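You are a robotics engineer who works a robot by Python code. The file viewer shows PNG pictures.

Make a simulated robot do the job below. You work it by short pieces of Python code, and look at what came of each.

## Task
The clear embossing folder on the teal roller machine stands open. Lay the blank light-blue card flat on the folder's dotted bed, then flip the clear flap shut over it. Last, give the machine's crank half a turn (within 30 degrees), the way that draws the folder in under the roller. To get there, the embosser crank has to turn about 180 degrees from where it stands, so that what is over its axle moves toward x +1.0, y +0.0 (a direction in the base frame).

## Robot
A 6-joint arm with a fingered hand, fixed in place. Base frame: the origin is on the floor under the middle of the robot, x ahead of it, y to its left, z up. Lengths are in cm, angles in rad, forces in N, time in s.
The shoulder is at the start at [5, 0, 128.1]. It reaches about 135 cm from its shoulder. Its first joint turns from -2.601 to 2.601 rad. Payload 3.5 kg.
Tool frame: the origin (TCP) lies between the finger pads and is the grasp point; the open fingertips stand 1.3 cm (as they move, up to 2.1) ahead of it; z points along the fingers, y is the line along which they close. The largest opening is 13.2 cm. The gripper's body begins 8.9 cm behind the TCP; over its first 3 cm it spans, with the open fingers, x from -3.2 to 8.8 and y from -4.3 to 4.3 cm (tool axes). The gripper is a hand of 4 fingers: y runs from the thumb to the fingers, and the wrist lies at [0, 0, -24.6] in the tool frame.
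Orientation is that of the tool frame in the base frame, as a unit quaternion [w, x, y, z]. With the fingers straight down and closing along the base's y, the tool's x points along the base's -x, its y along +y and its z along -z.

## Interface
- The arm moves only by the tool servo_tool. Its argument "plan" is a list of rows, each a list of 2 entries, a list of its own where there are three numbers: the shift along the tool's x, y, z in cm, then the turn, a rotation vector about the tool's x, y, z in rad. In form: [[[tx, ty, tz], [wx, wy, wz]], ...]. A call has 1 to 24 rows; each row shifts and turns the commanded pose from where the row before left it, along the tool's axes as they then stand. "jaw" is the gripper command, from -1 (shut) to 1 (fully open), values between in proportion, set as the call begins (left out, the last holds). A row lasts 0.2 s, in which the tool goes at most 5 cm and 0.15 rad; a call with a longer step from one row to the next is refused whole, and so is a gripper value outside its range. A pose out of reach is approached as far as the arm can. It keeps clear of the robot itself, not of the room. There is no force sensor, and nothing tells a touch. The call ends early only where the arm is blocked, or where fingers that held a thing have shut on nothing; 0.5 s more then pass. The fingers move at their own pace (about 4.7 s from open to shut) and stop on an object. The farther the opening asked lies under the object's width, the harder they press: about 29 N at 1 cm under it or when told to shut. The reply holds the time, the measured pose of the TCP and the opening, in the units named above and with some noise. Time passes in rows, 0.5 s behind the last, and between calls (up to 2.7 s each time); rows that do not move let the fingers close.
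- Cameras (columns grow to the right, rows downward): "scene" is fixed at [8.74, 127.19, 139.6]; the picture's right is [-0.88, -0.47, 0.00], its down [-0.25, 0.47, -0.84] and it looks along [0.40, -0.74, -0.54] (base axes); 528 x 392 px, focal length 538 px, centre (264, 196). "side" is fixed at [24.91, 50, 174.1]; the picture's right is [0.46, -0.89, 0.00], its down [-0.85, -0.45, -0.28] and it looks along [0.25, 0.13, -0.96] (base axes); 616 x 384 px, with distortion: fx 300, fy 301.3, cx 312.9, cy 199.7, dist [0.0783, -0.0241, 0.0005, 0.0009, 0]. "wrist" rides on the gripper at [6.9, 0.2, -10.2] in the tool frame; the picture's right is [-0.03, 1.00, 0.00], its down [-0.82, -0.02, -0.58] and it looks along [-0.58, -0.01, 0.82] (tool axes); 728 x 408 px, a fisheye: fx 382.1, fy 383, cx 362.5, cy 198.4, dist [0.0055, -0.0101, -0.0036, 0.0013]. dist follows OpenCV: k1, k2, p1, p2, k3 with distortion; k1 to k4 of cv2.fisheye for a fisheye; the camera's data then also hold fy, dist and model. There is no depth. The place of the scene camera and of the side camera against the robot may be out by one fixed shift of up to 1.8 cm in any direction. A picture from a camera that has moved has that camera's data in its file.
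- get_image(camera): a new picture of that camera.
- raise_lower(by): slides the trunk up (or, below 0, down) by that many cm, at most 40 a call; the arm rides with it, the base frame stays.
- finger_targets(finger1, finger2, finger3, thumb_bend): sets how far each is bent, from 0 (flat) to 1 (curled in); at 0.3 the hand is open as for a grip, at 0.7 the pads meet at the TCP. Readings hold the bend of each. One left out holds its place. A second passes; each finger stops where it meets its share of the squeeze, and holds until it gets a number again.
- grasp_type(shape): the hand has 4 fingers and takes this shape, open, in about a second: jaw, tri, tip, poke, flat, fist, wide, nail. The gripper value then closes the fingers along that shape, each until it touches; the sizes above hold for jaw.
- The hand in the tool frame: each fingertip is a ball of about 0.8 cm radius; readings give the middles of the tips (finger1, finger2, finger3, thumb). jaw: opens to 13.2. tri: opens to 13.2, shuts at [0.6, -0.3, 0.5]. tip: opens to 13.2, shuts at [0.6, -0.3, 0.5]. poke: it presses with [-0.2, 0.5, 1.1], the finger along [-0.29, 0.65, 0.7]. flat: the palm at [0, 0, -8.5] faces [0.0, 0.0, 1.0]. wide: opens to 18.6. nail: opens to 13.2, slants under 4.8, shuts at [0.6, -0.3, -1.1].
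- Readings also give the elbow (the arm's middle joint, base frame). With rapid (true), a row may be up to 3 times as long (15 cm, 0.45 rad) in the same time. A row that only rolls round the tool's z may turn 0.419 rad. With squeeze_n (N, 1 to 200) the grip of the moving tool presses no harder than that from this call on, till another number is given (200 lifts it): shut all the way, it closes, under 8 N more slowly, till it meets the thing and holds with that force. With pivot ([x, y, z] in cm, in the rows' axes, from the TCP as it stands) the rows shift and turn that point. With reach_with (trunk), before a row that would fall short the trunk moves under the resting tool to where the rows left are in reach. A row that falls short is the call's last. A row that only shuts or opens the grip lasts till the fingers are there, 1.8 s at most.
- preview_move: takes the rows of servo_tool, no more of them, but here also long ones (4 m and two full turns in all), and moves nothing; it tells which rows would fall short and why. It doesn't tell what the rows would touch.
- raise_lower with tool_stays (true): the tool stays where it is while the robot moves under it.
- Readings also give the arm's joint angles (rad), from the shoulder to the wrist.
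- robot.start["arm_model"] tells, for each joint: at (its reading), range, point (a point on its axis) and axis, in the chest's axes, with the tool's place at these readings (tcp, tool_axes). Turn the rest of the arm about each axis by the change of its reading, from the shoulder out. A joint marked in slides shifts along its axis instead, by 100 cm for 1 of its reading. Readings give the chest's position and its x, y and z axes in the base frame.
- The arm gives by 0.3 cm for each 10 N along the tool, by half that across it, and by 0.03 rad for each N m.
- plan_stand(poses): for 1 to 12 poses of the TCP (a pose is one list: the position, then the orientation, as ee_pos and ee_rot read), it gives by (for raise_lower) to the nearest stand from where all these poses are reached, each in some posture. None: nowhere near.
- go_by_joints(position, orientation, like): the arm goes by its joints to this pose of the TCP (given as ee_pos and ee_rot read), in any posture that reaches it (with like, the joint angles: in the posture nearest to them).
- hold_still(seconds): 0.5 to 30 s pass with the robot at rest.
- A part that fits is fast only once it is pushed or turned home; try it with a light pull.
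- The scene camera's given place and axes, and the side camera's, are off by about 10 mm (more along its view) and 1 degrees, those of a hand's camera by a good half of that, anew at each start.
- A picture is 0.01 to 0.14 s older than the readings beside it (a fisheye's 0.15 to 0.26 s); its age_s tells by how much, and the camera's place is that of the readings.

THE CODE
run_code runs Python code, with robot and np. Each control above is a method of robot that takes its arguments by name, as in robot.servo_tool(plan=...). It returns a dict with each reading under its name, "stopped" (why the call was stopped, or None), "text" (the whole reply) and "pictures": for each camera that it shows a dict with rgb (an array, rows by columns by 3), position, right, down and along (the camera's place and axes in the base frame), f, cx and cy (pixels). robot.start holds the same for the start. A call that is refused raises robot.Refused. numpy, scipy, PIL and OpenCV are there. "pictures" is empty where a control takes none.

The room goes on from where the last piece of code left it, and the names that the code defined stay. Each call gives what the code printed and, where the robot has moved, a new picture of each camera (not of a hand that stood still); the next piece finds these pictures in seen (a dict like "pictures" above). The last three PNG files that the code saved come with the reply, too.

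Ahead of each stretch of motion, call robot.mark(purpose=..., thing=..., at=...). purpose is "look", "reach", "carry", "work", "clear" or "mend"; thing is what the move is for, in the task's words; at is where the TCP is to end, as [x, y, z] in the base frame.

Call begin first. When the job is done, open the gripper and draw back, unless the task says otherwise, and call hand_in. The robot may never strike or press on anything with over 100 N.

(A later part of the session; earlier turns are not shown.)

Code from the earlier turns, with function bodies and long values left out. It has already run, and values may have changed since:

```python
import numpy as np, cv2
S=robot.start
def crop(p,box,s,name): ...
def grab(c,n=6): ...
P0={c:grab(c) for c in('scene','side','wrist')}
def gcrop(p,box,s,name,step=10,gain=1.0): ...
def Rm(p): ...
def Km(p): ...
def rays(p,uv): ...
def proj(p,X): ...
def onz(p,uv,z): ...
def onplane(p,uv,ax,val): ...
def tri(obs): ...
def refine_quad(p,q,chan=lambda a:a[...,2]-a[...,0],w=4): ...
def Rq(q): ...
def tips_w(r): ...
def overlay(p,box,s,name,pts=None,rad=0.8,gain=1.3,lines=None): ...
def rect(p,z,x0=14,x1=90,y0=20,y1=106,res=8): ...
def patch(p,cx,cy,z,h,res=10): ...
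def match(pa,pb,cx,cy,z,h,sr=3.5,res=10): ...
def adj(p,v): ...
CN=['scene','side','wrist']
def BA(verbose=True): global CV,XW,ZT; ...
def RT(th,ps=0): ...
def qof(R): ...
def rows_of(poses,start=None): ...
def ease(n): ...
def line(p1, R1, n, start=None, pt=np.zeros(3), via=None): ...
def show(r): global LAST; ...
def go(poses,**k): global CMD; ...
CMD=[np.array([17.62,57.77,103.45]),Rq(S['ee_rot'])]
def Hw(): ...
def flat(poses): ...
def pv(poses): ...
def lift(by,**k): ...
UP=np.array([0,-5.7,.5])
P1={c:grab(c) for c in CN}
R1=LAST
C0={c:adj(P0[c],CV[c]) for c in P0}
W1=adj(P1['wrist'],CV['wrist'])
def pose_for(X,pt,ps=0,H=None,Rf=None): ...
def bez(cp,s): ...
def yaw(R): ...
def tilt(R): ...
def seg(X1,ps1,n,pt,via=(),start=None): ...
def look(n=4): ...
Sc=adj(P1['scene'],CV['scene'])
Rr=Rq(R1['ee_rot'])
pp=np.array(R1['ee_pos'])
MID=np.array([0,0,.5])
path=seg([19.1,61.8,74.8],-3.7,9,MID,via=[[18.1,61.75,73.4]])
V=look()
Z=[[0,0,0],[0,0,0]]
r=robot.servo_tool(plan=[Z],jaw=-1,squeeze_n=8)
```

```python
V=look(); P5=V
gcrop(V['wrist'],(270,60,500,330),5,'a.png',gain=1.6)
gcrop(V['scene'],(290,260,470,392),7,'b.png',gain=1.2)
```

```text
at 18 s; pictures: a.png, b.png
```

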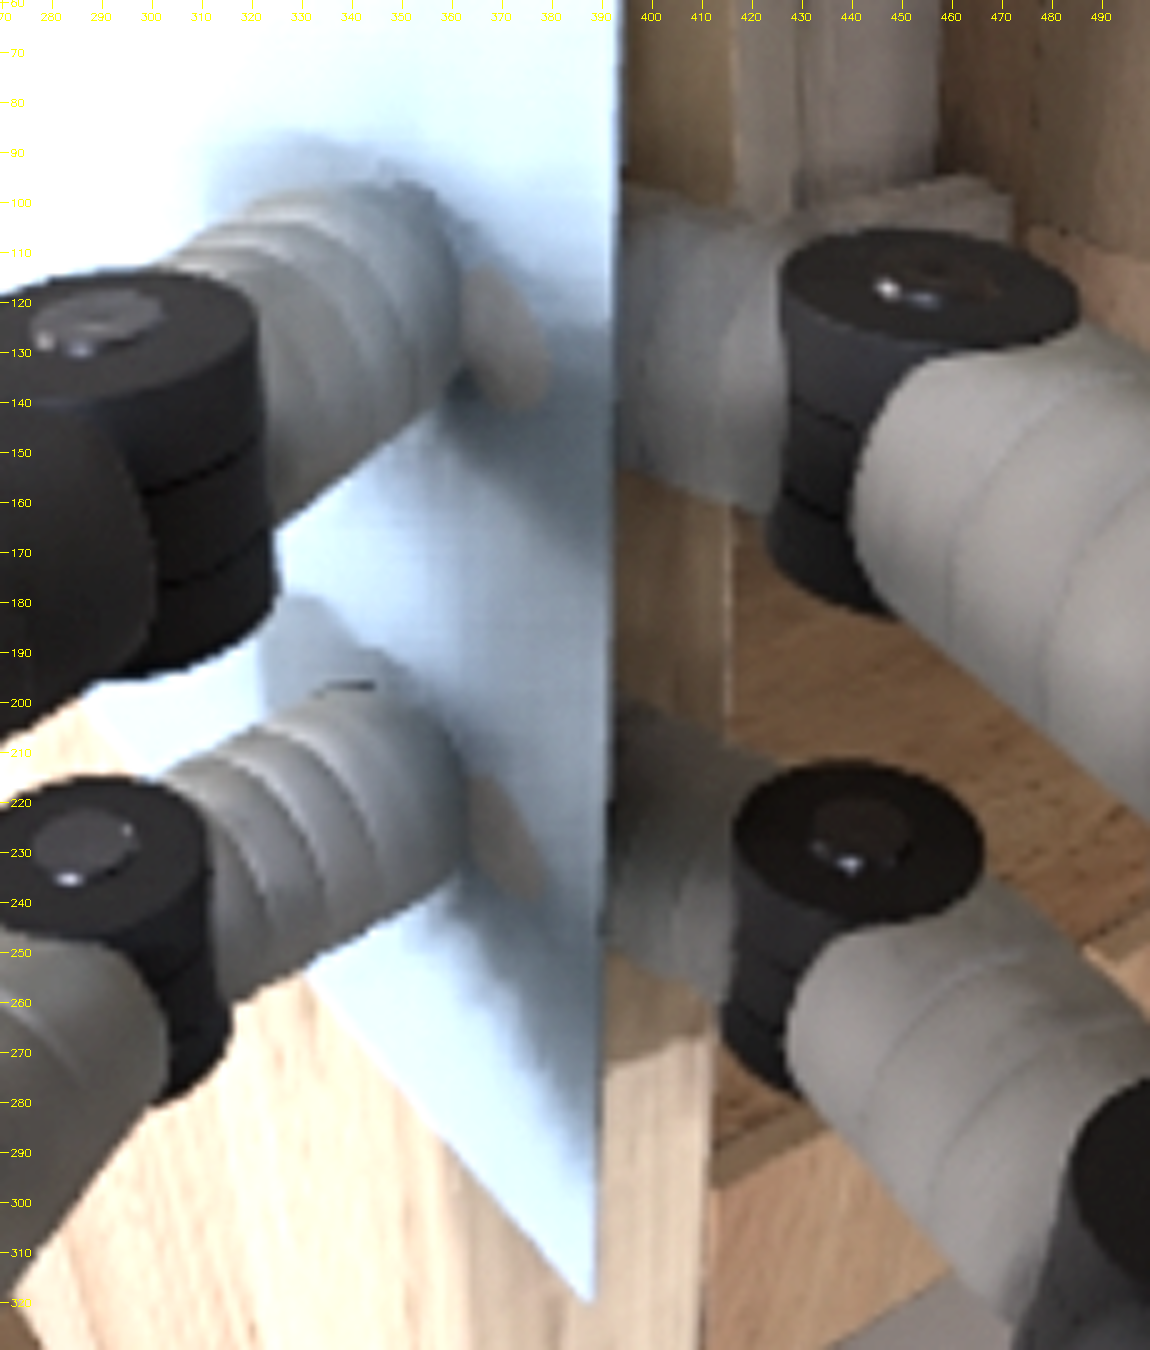

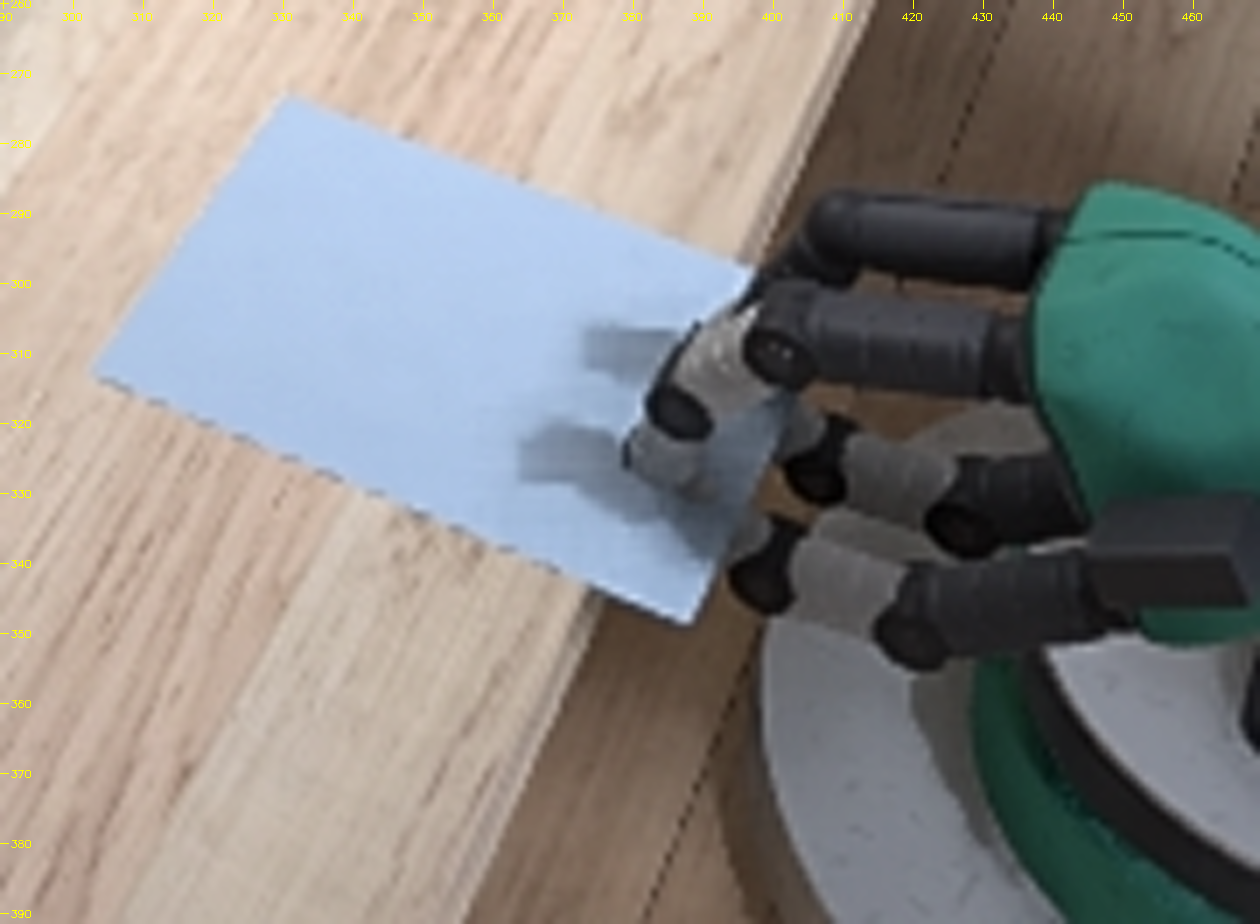

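```python
robot.mark(purpose='carry',thing='light-blue card',at=[41.7,82.25,78.9])
r=lift(3.8); print(tips_w(r))
```

```text
t 18.7 stop None pos [18.64, 61.89, 79.04] err [-0.04  0.06  0.18] roterr deg [-0.29 -0.3   0.21] w 0.0 bend [0.71, 0.71, 0.71, 0.7] 
 tips [[1.81, 0.64, 0.42], [-1.81, 0.48, 0.4], [-1.77, -0.73, 0.51], [1.75, -0.71, 0.54]] 
 q [-1.686, 0.0, 0.084, 0.073, -1.011, -1.723, -1.482]
 chest [0.02, -0.01, 91.86]
[[18.55 60.08 78.28]
 [18.84 63.69 78.41]
 [19.56 63.61 79.39]
 [19.36 60.09 79.37]]
at 19 s; pictures: scene, wrist, side
```

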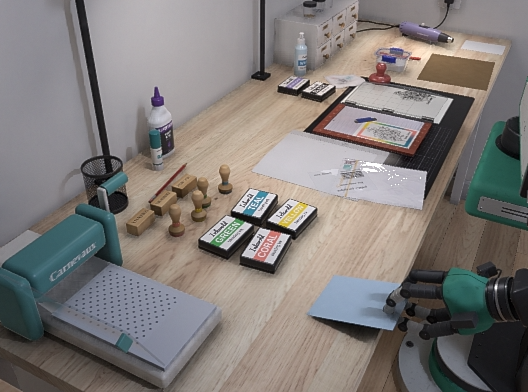

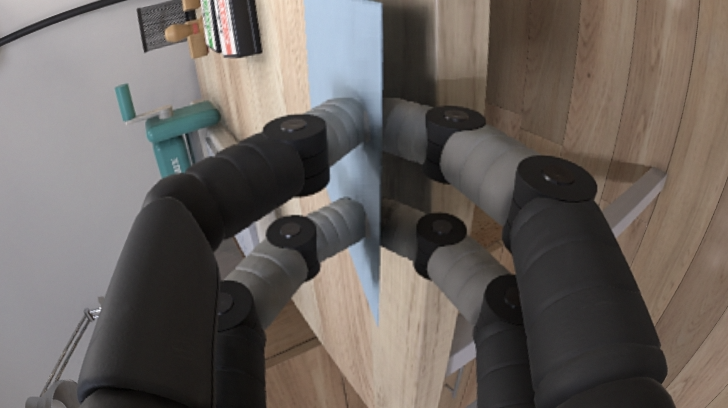

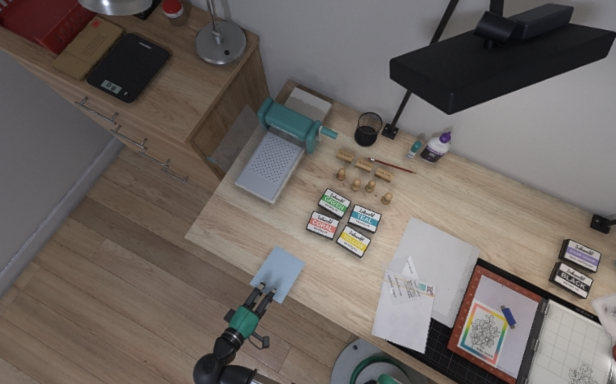

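```python
path=seg([26,73,88.0],-1.5,10,MID,via=[[19.2,62,86],[20,64,88.3]])
print(tilt(path[-1][1]))
if pv(path):
    r=go(path); print(tips_w(r))
```

```text
8.86231296319038
max step 2.51 0.077 every row is in reach
fingertips at the last pose, as now bent (base frame): [[25.6, 71.3, 87.4], [25.7, 74.9, 87.5], [26.0, 74.9, 88.7], [25.9, 71.3, 88.7]]
t 21.0 stop None pos [25.29, 73.19, 88.01] err [-0.22  0.18 -0.07] roterr deg [-0.18 -0.08 -0.04] w 0.04 bend [0.71, 0.72, 0.71, 0.71] 
 tips [[1.73, 0.47, 0.38], [-1.81, 0.48, 0.4], [-1.77, -0.69, 0.41], [1.83, -0.6, 0.52]] 
 q [-1.625, 0.0, 0.134, 0.124, -1.417, -1.649, -1.562]
[[25.55 71.45 87.49]
 [25.66 74.99 87.47]
 [25.85 74.95 88.62]
 [25.85 71.35 88.53]]
at 21 s; pictures: scene, wrist, side
```

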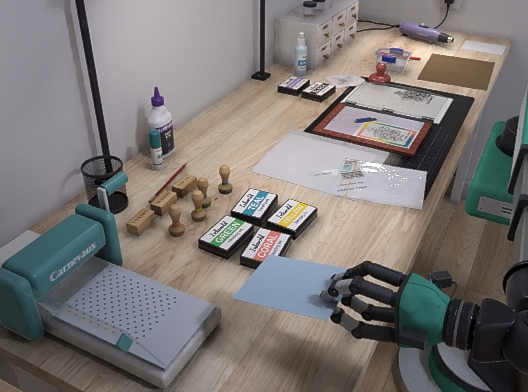

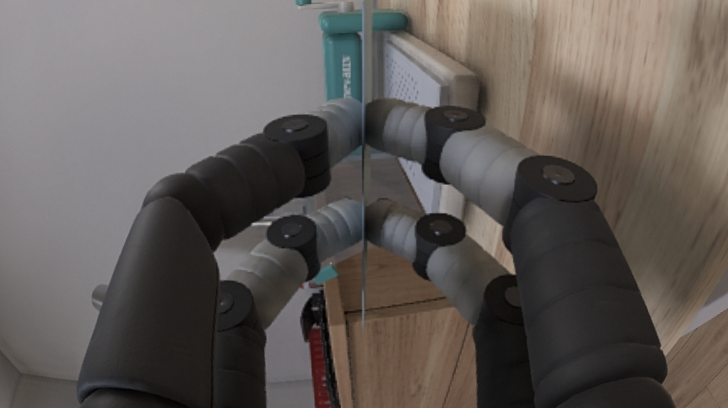

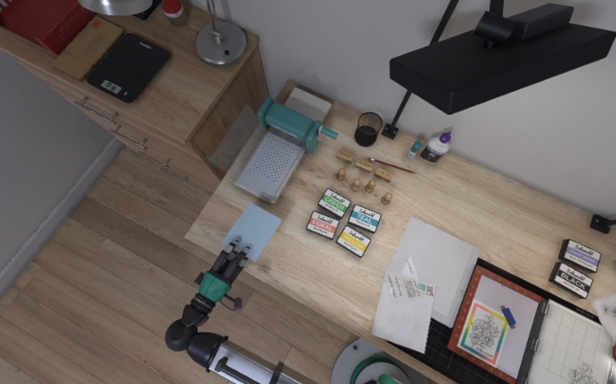

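```python
V=look(); P6=V; R6=LAST
def toolplane(p,uv,r,ax=1,val=0):
    R=Rq(r['ee_rot']); d=rays(p,uv)@R; o=(p['position']-np.array(r['ee_pos']))@R
    return o+d*((val-o[ax])/d[:,ax])[:,None]
gcrop(V['side'],(205,165,305,280),9,'a.png',gain=1.3)
gcrop(V['scene'],(150,240,400,392),6,'b.png',gain=1.2)
gcrop(V['wrist'],(290,0,500,130),7,'c.png',gain=1.6)
```

```text
at 21 s; pictures: a.png, b.png, c.png
```

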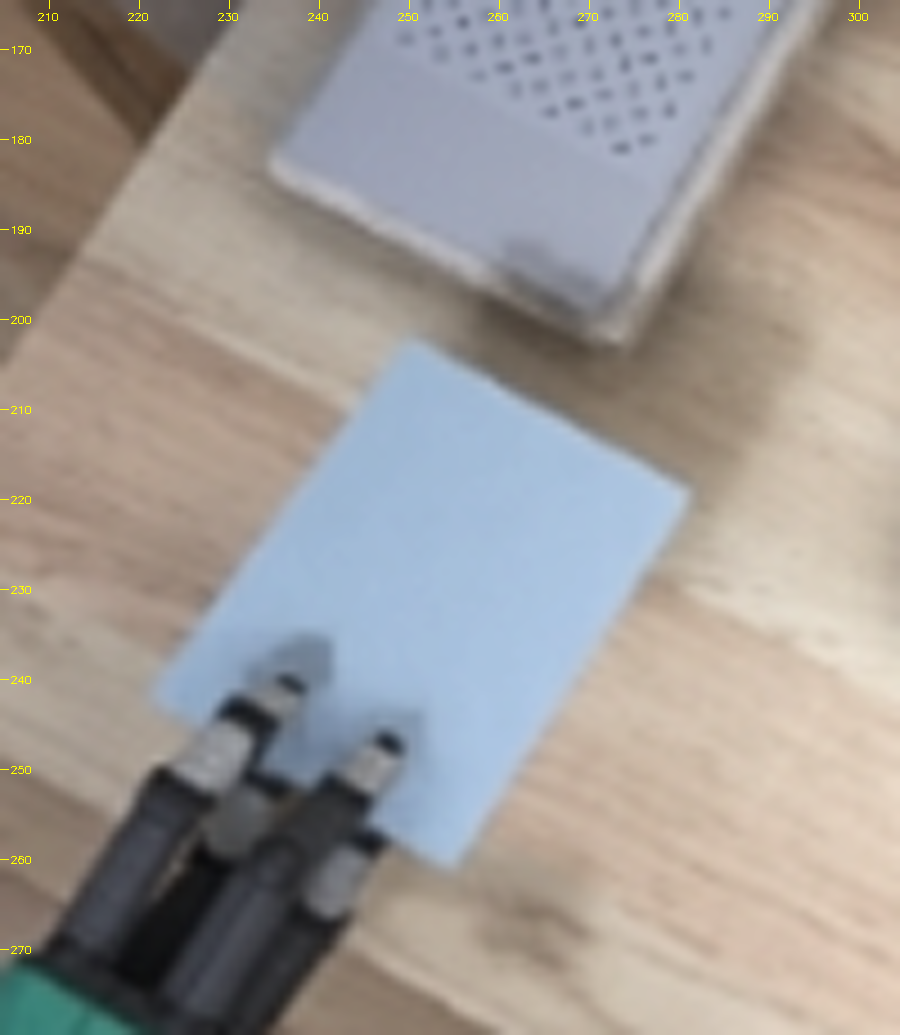

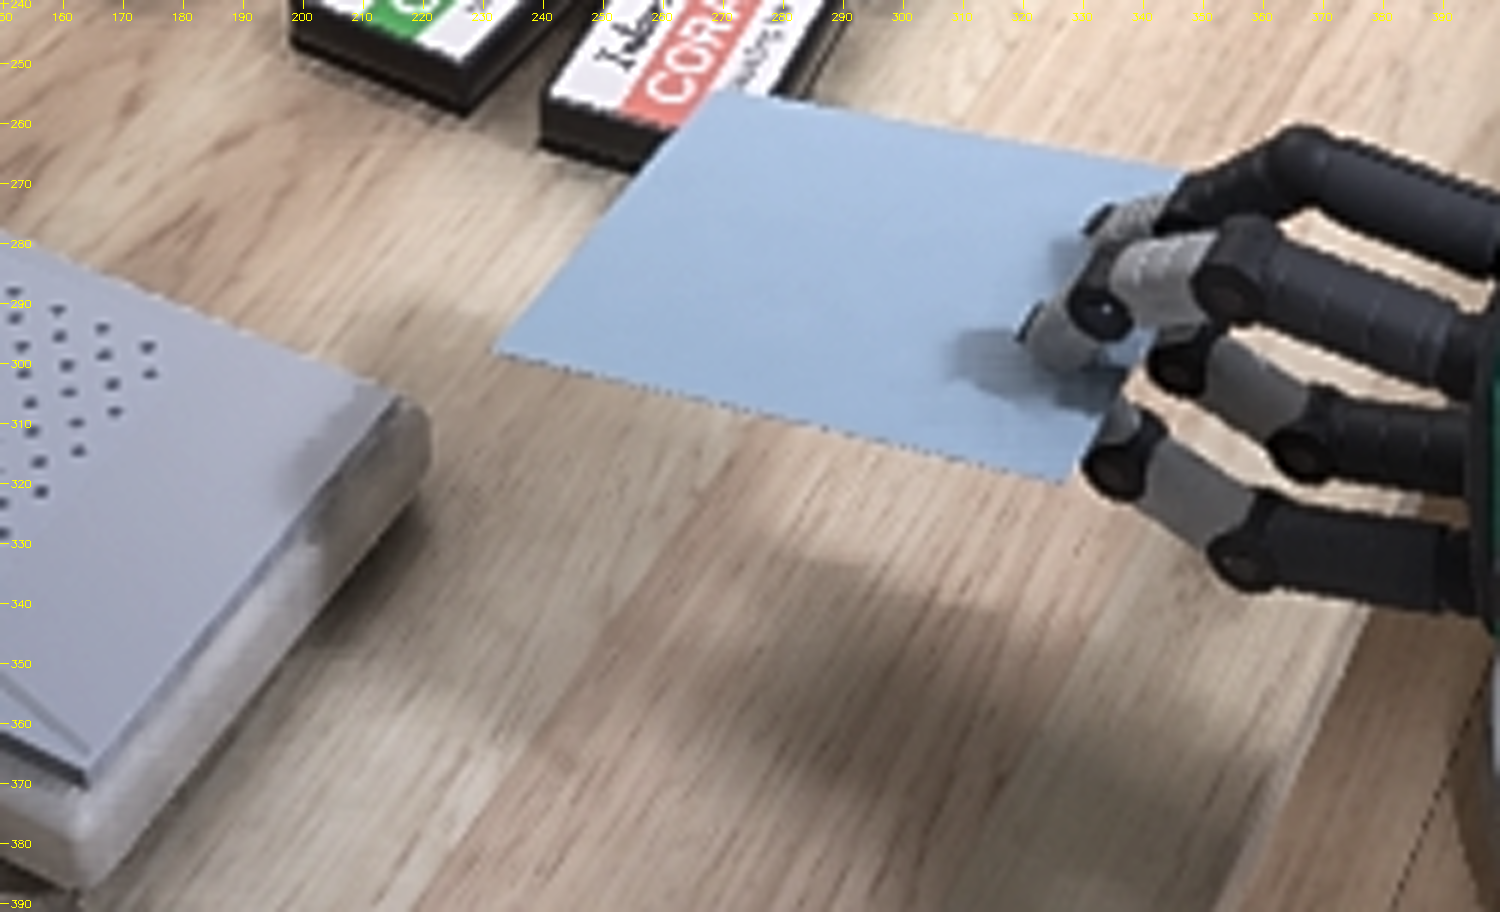

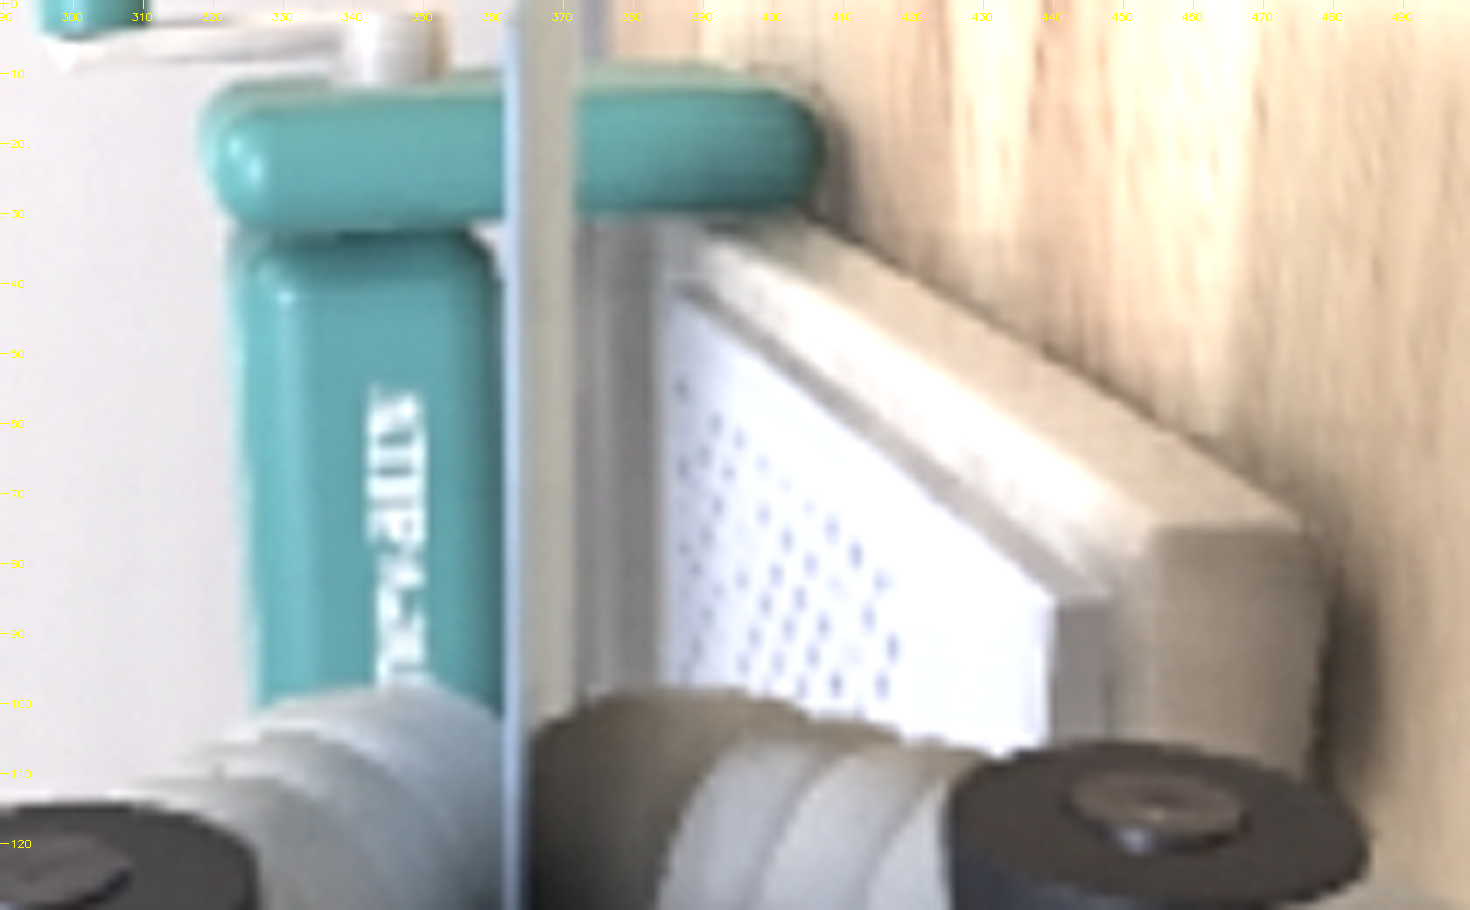

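```python
cp=lambda pts,o,s:np.array(pts,float)/s-.5+o
sd=cp([[455,873],[147,695],[410,335],[695,490]],(205,165),9)
print('side',toolplane(V['side'],sd,R6))
sc=cp([[1063,484],[492,350],[712,87]],(150,240),6)
print('scene',toolplane(V['scene'],sc,R6))
for i in range(3): print(tri([(V['side'],sd[i+1]),(V['scene'],sc[i])]))
print('bedNR pred',proj(V['wrist'],XW['bedNR']),cp([1055,602],(290,0),7))
print('bed bottom',onplane(V['wrist'],cp([1110,598],(290,0),7),0,43.8))
# platform corner
print(tri([(V['wrist'],cp([1165,525],(290,0),7)),(C0['side'],cp([738,1190],(200,85),10)),(W1,cp([968,497],(290,10),5))]))
print(tri([(V['wrist'],cp([1310,525],(290,0),7)),(C0['scene'],cp([1553,535],(0,240),7)),(W1,cp([1012,497],(290,10),5)),(C0['wrist'],cp([628,108],(400,215),7))]))
```

```text
side [[ 5.61  0.   -1.04]
 [-5.92  0.   -1.13]
 [-5.9   0.   13.47]
 [ 5.36  0.   13.61]]
scene [[-5.67  0.   -1.11]
 [-6.55  0.   13.1 ]
 [ 4.43  0.   13.28]]
(array([24.31, 79.07, 88.36]), [array([-0. ,  0.1]), array([-0.2, -0. ])])
(array([38.78, 78.88, 85.4 ]), [array([-0. ,  0.2]), array([-0.4, -0.1])])
(array([38.7 , 67.6 , 85.25]), [array([-0.,  0.]), array([-0., -0.])])
bedNR pred [[447.2   79.73]] [440.21  85.5 ]
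bed bottom [[43.8  75.85 78.25]]
(array([43.13, 74.38, 77.85]), [array([ 0.8, -4.8]), array([-0.5, -0.3]), array([0.1, 1.4])])
(array([43.29, 74.65, 75.7 ]), [array([ 3.1, -2.2]), array([ 0.5, -0.4]), array([-0.7,  0.1]), array([2. , 0.8])])
at 21 s; pictures: none, as the robot has not moved
```

```python
Wa=adj(P0['wrist'],CV['wrist'])
for nm,p,r,uv in [('open',Wa,S,[[614.5,130.5],[651.5,195]]),('9.4',W1,R1,[[594.5,130.5],[657.5,199]]),('shut',P6['wrist'],R6,[[455,115],[559,176]])]:
    print(nm,toolplane(p,uv,r,0,2.75).ravel(), r['fingertips'][0])
for nm,p,r,uv in [('open',Wa,S,[[580,233]]),('9.4',W1,R1,[[563,233]]),('shut',P6['wrist'],R6,[[441,227],[521,291]])]:
    print(nm,toolplane(p,uv,r,0,-0.95).ravel(), r['fingertips'][1])
```

```text
open [ 2.75  7.09 -1.6   2.75  6.05 -4.81] [1.84, 7.37, 0.55]
9.4 [ 2.75  6.15 -1.92  2.75  5.99 -5.12] [1.85, 5.69, 0.43]
shut [ 2.75  2.22 -0.98  2.75  3.8  -4.  ] [1.73, 0.47, 0.38]
open [-0.95  7.02 -1.67] [-1.82, 7.38, 0.54]
9.4 [-0.95  6.29 -1.76] [-1.81, 5.65, 0.54]
shut [-0.95  2.17 -1.   -0.95  3.93 -3.8 ] [-1.81, 0.48, 0.4]
at 21 s; pictures: none, as the robot has not moved
```

```python
path=seg([42.2,81.9,84.2],-.5,11,MID,via=[[31,80.5,88.3],[41,81.9,87.5]])
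print(tilt(path[-1][1]))
if pv(path):
    robot.mark(purpose='carry',thing='light-blue card',at=[41.7,81.9,78.8])
    r=go(path); print(tips_w(r))
V=look(); P7=V; R7=LAST
gcrop(V['side'],(220,120,320,220),11,'a.png',gain=1.3)
gcrop(V['scene'],(30,240,280,392),6,'b.png',gain=1.2)
```

```text
17.778283029973966
max step 2.71 0.029 every row is in reach
fingertips at the last pose, as now bent (base frame): [[41.8, 80.2, 83.7], [41.8, 83.8, 83.7], [42.1, 83.8, 84.9], [42.2, 80.2, 84.7]]
t 23.6 stop None pos [41.69, 82.11, 84.32] err [-0.03  0.21 -0.03] roterr deg [-0.2  -0.12  0.36] w 0.03 bend [0.71, 0.71, 0.71, 0.71] 
 tips [[1.73, 0.47, 0.38], [-1.81, 0.48, 0.4], [-1.77, -0.69, 0.41], [1.83, -0.6, 0.52]] 
 q [-1.412, 0.0, 0.182, 0.171, -1.258, -1.424, -1.621]
[[41.91 80.38 83.76]
 [41.93 83.92 83.74]
 [42.29 83.88 84.85]
 [42.36 80.28 84.74]]
at 24 s; pictures: scene, wrist, side, a.png, b.png
```

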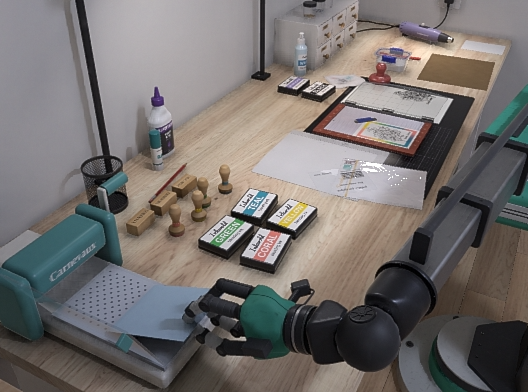

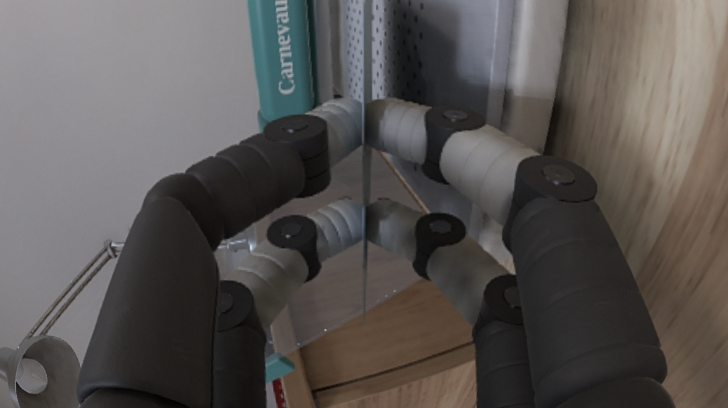

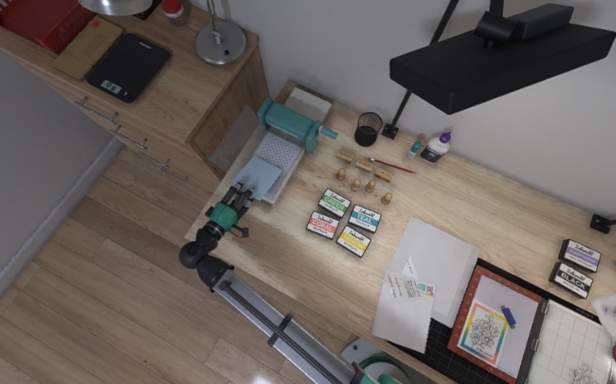

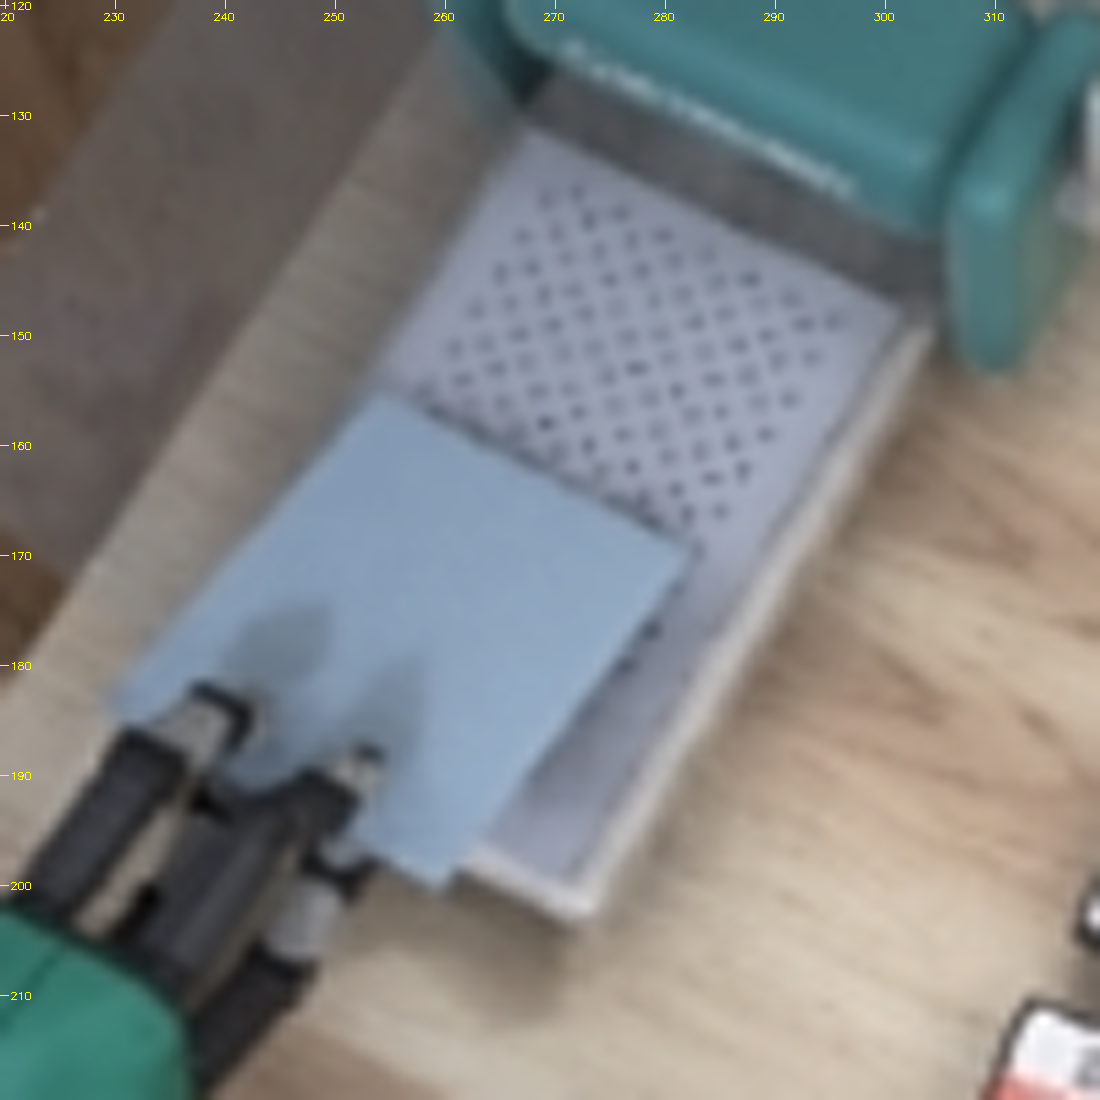

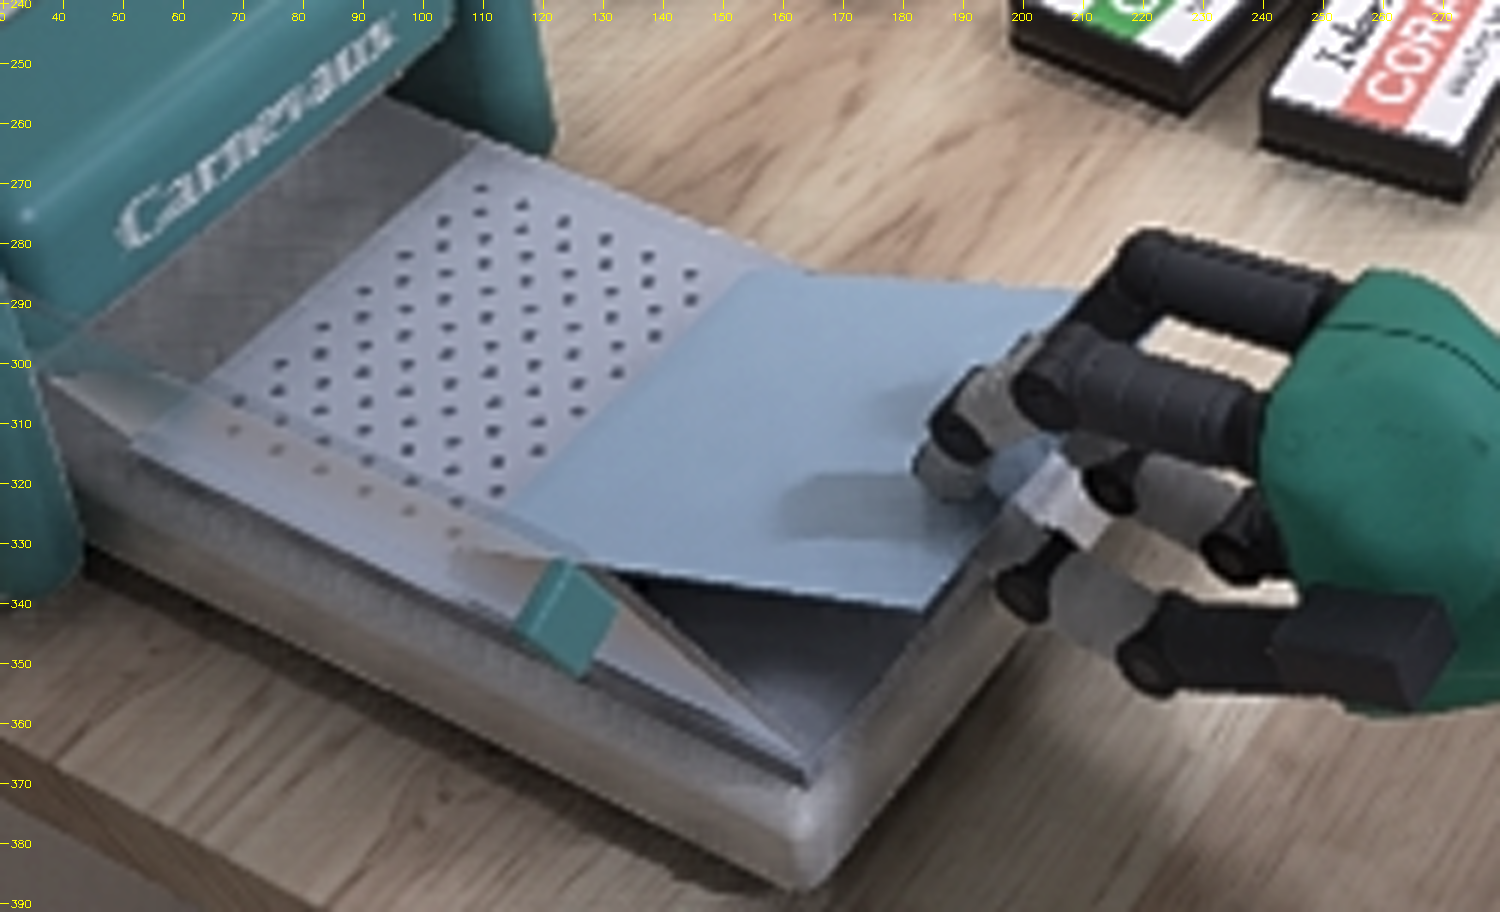

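```python
sd=cp([[442,893],[105,703],[378,388],[697,546]],(220,120),11)
sc=cp([[925,610],[452,551],[748,268]],(30,240),6)
for i in range(3): print(tri([(V['side'],sd[i+1]),(V['scene'],sc[i])]))
print(onz(V['side'],sd[0],84.7))
print('tip',onplane(V['scene'],cp([950,467],(30,240),6),1,83.9))
print('bed edge from wrist',onz(V['wrist'],[[498,10],[490,90]],78.55),onz(V['wrist'],[[569,10],[548,145]],75.7))
```

```text
(array([40.85, 88.07, 84.53]), [array([-0.1,  0.6]), array([-1.4, -0.5])])
(array([54.83, 88.45, 79.34]), [array([-0.,  0.]), array([-0., -0.])])
(array([54.78, 76.94, 79.36]), [array([-0. ,  0.4]), array([-0.7, -0.3])])
[[40.64 76.66 84.7 ]]
tip [[42.87 83.9  84.03]]
bed edge from wrist [[43.29 77.13 78.55]
 [43.32 80.26 78.55]] [[42.43 76.77 75.7 ]
 [42.33 82.57 75.7 ]]
at 24 s; pictures: none, as the robot has not moved
```

```python
overlay(V['scene'],(140,260,280,380),9,'a.png',tips_w(R7),gain=1.5)
overlay(V['side'],(210,160,290,230),12,'b.png',tips_w(R7),gain=1.5)
B=[XW[n] for n in('bedNR','bedNL','bedFL','bedFR','bedNR')]
overlay(V['wrist'],(240,0,620,400),3,'c.png',tips_w(R7),gain=1.6,lines=[B])
```

```text
at 24 s; pictures: a.png, b.png, c.png
```

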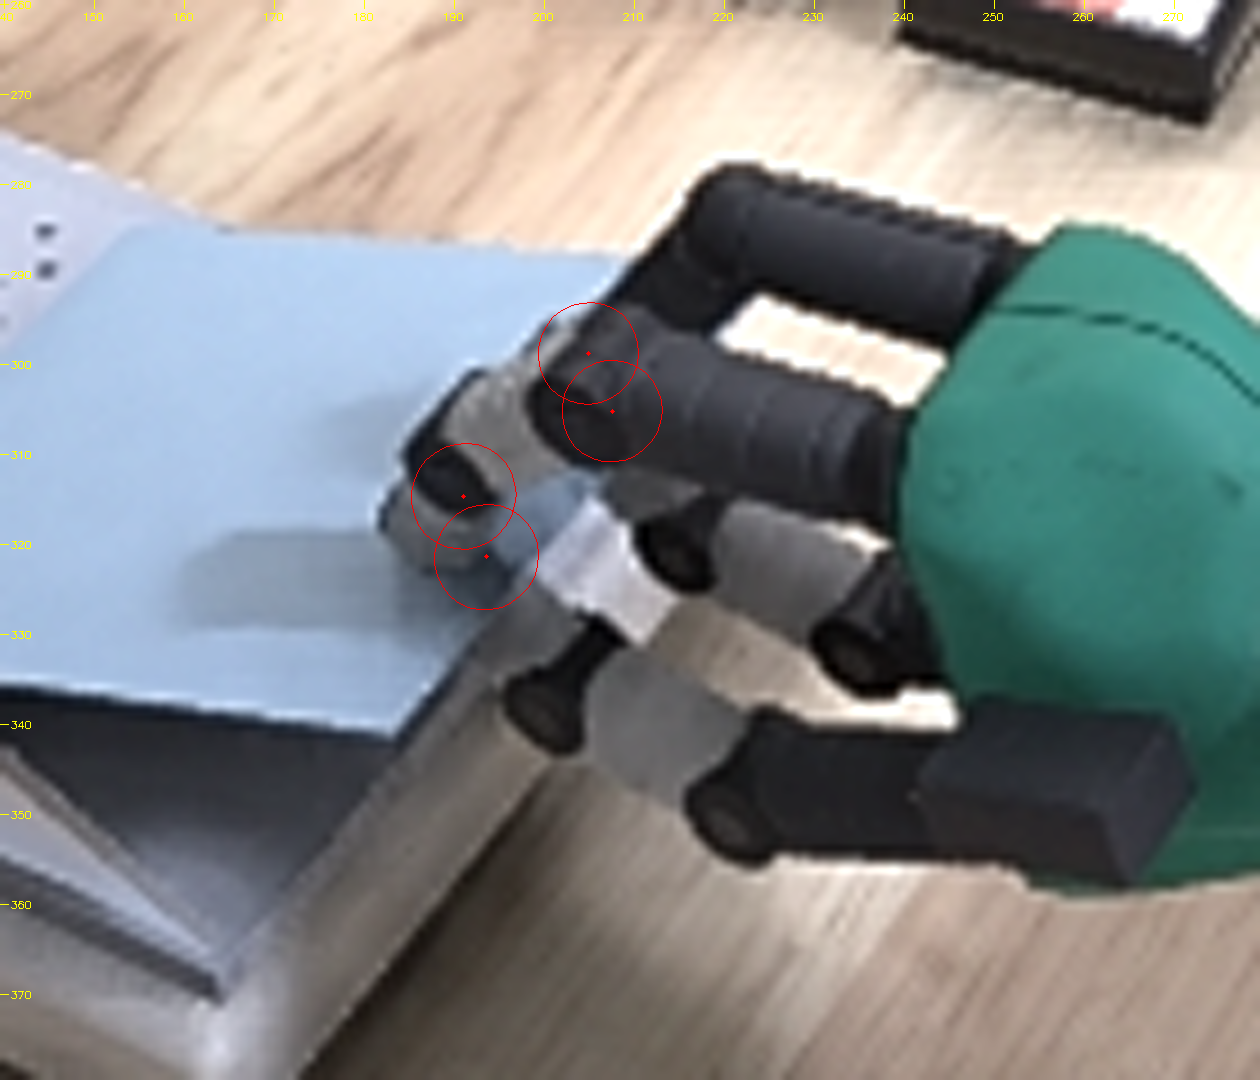

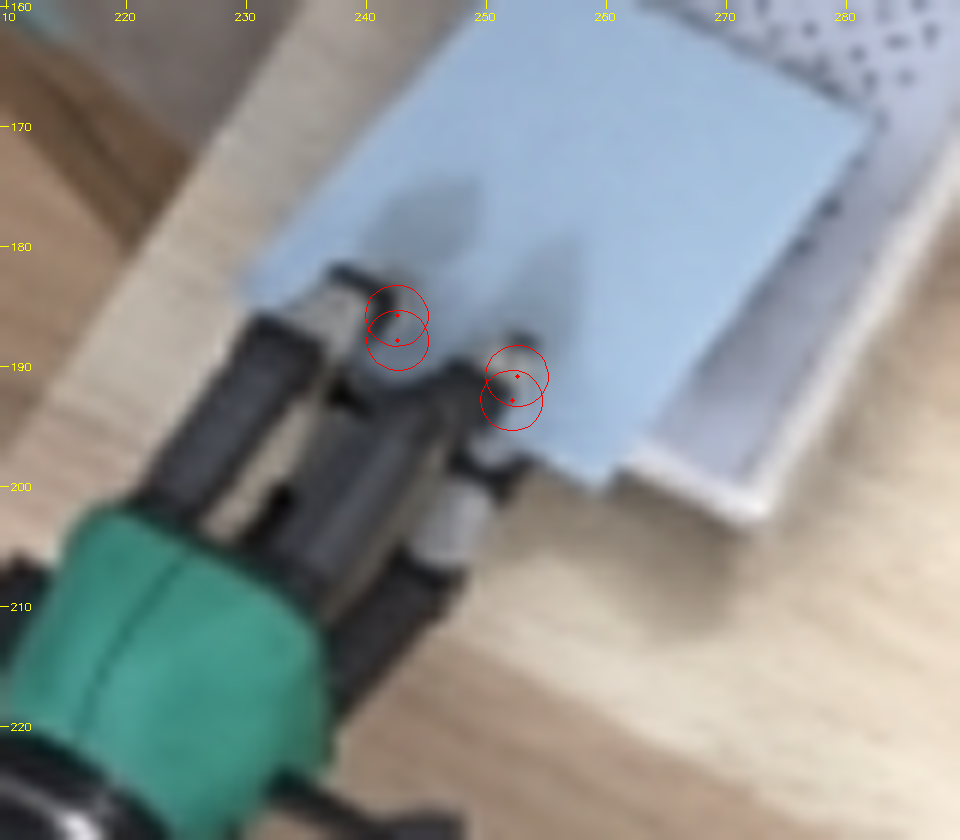

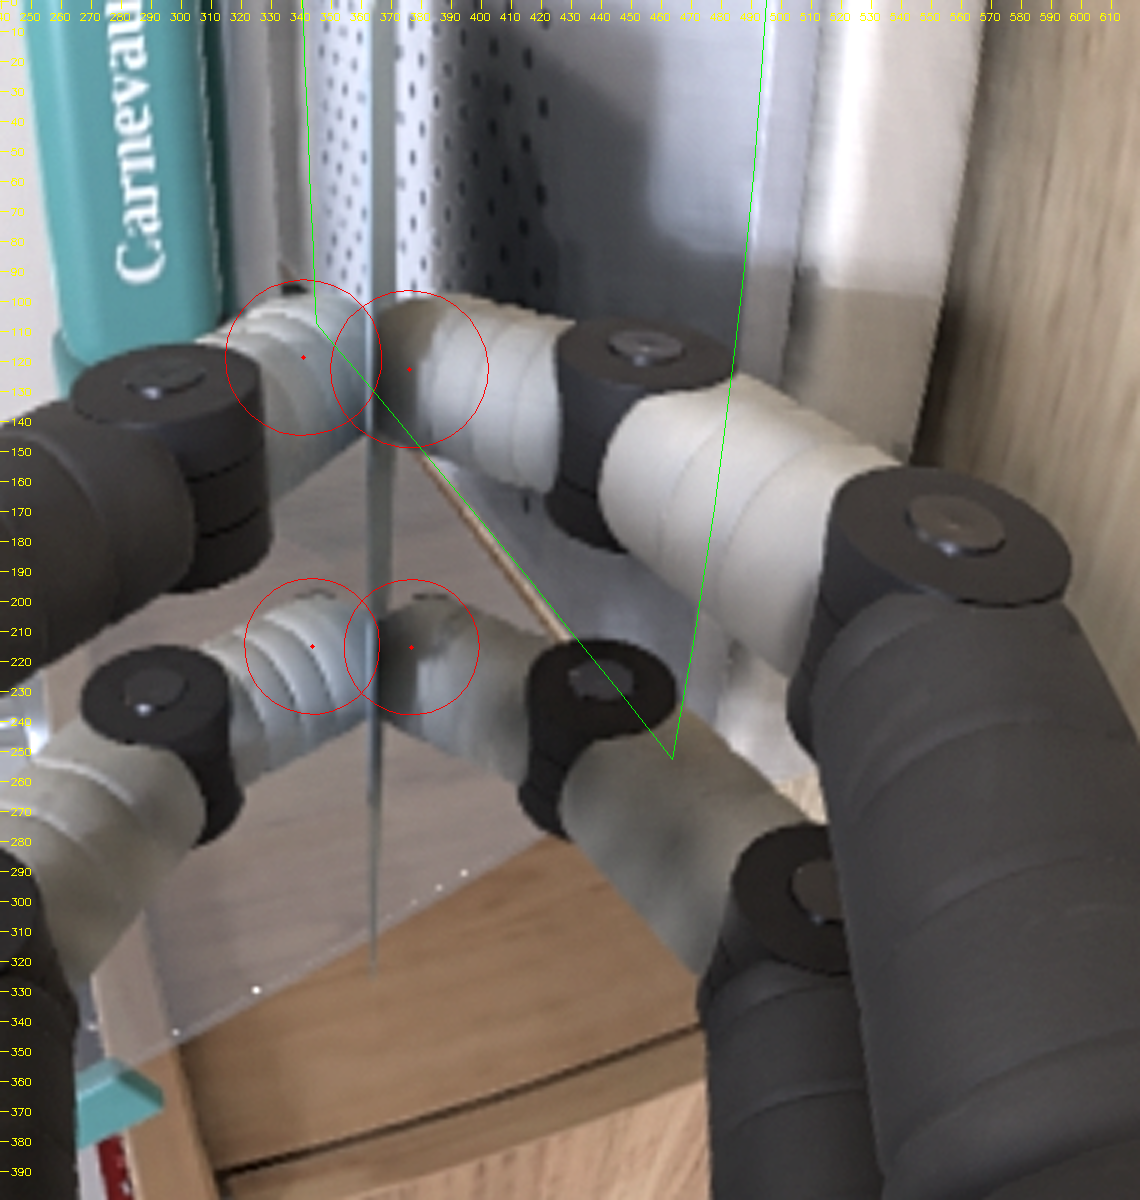

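```python
path=seg([41.8,81.75,78.7],-1.6,8,MID,via=[[42.1,81.75,82]])
print(tilt(path[-1][1]))
if pv(path):
    r=go(path); print(tips_w(r))
    robot.mark(purpose='clear',thing='light-blue card',at=CMD[0].tolist())
    r=robot.servo_tool(plan=[Z],jaw=-0.8); show(r); print(tips_w(r))
V=look(); P8=V; R8=LAST
gcrop(V['side'],(220,120,320,220),11,'a.png',gain=1.3)
gcrop(V['scene'],(30,240,280,392),6,'b.png',gain=1.2)
```

```text
31.620017269455687
max step 0.91 0.041 every row is in reach
fingertips at the last pose, as now bent (base frame): [[41.2, 80.1, 78.3], [41.3, 83.7, 78.3], [41.9, 83.7, 79.3], [41.9, 80.1, 79.2]]
t 25.7 stop None pos [41.19, 81.87, 79.15] err [-0.18  0.11  0.19] roterr deg [ 0.02 -0.45  0.22] w 0.07 bend [0.7, 0.7, 0.71, 0.71] 
 tips [[1.83, 0.64, 0.46], [-1.75, 0.67, 0.5], [-1.77, -0.69, 0.41], [1.83, -0.67, 0.42]] 
 q [-1.389, 0.0, 0.183, 0.175, -1.019, -1.435, -1.655]
[[41.21 80.04 78.36]
 [41.31 83.62 78.32]
 [41.94 83.62 79.53]
 [41.85 80.02 79.5 ]]
t 27.0 stop None pos [41.21, 81.8, 78.96] err [-0.16  0.04 -0.  ] roterr deg [ 0.03 -0.    0.22] w 1.19 bend [0.66, 0.66, 0.66, 0.67] 
 tips [[1.8, 1.48, 0.51], [-1.75, 1.39, 0.53], [-1.84, -1.44, 0.53], [1.71, -1.43, 0.52]] 
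 q [-1.388, 0.0, 0.183, 0.175, -1.014, -1.436, -1.655]
[[40.83 80.01 77.43]
 [40.97 83.56 77.5 ]
 [42.46 83.61 79.91]
 [42.36 80.06 79.9 ]]
at 27 s; pictures: scene, wrist, side, a.png, b.png
```

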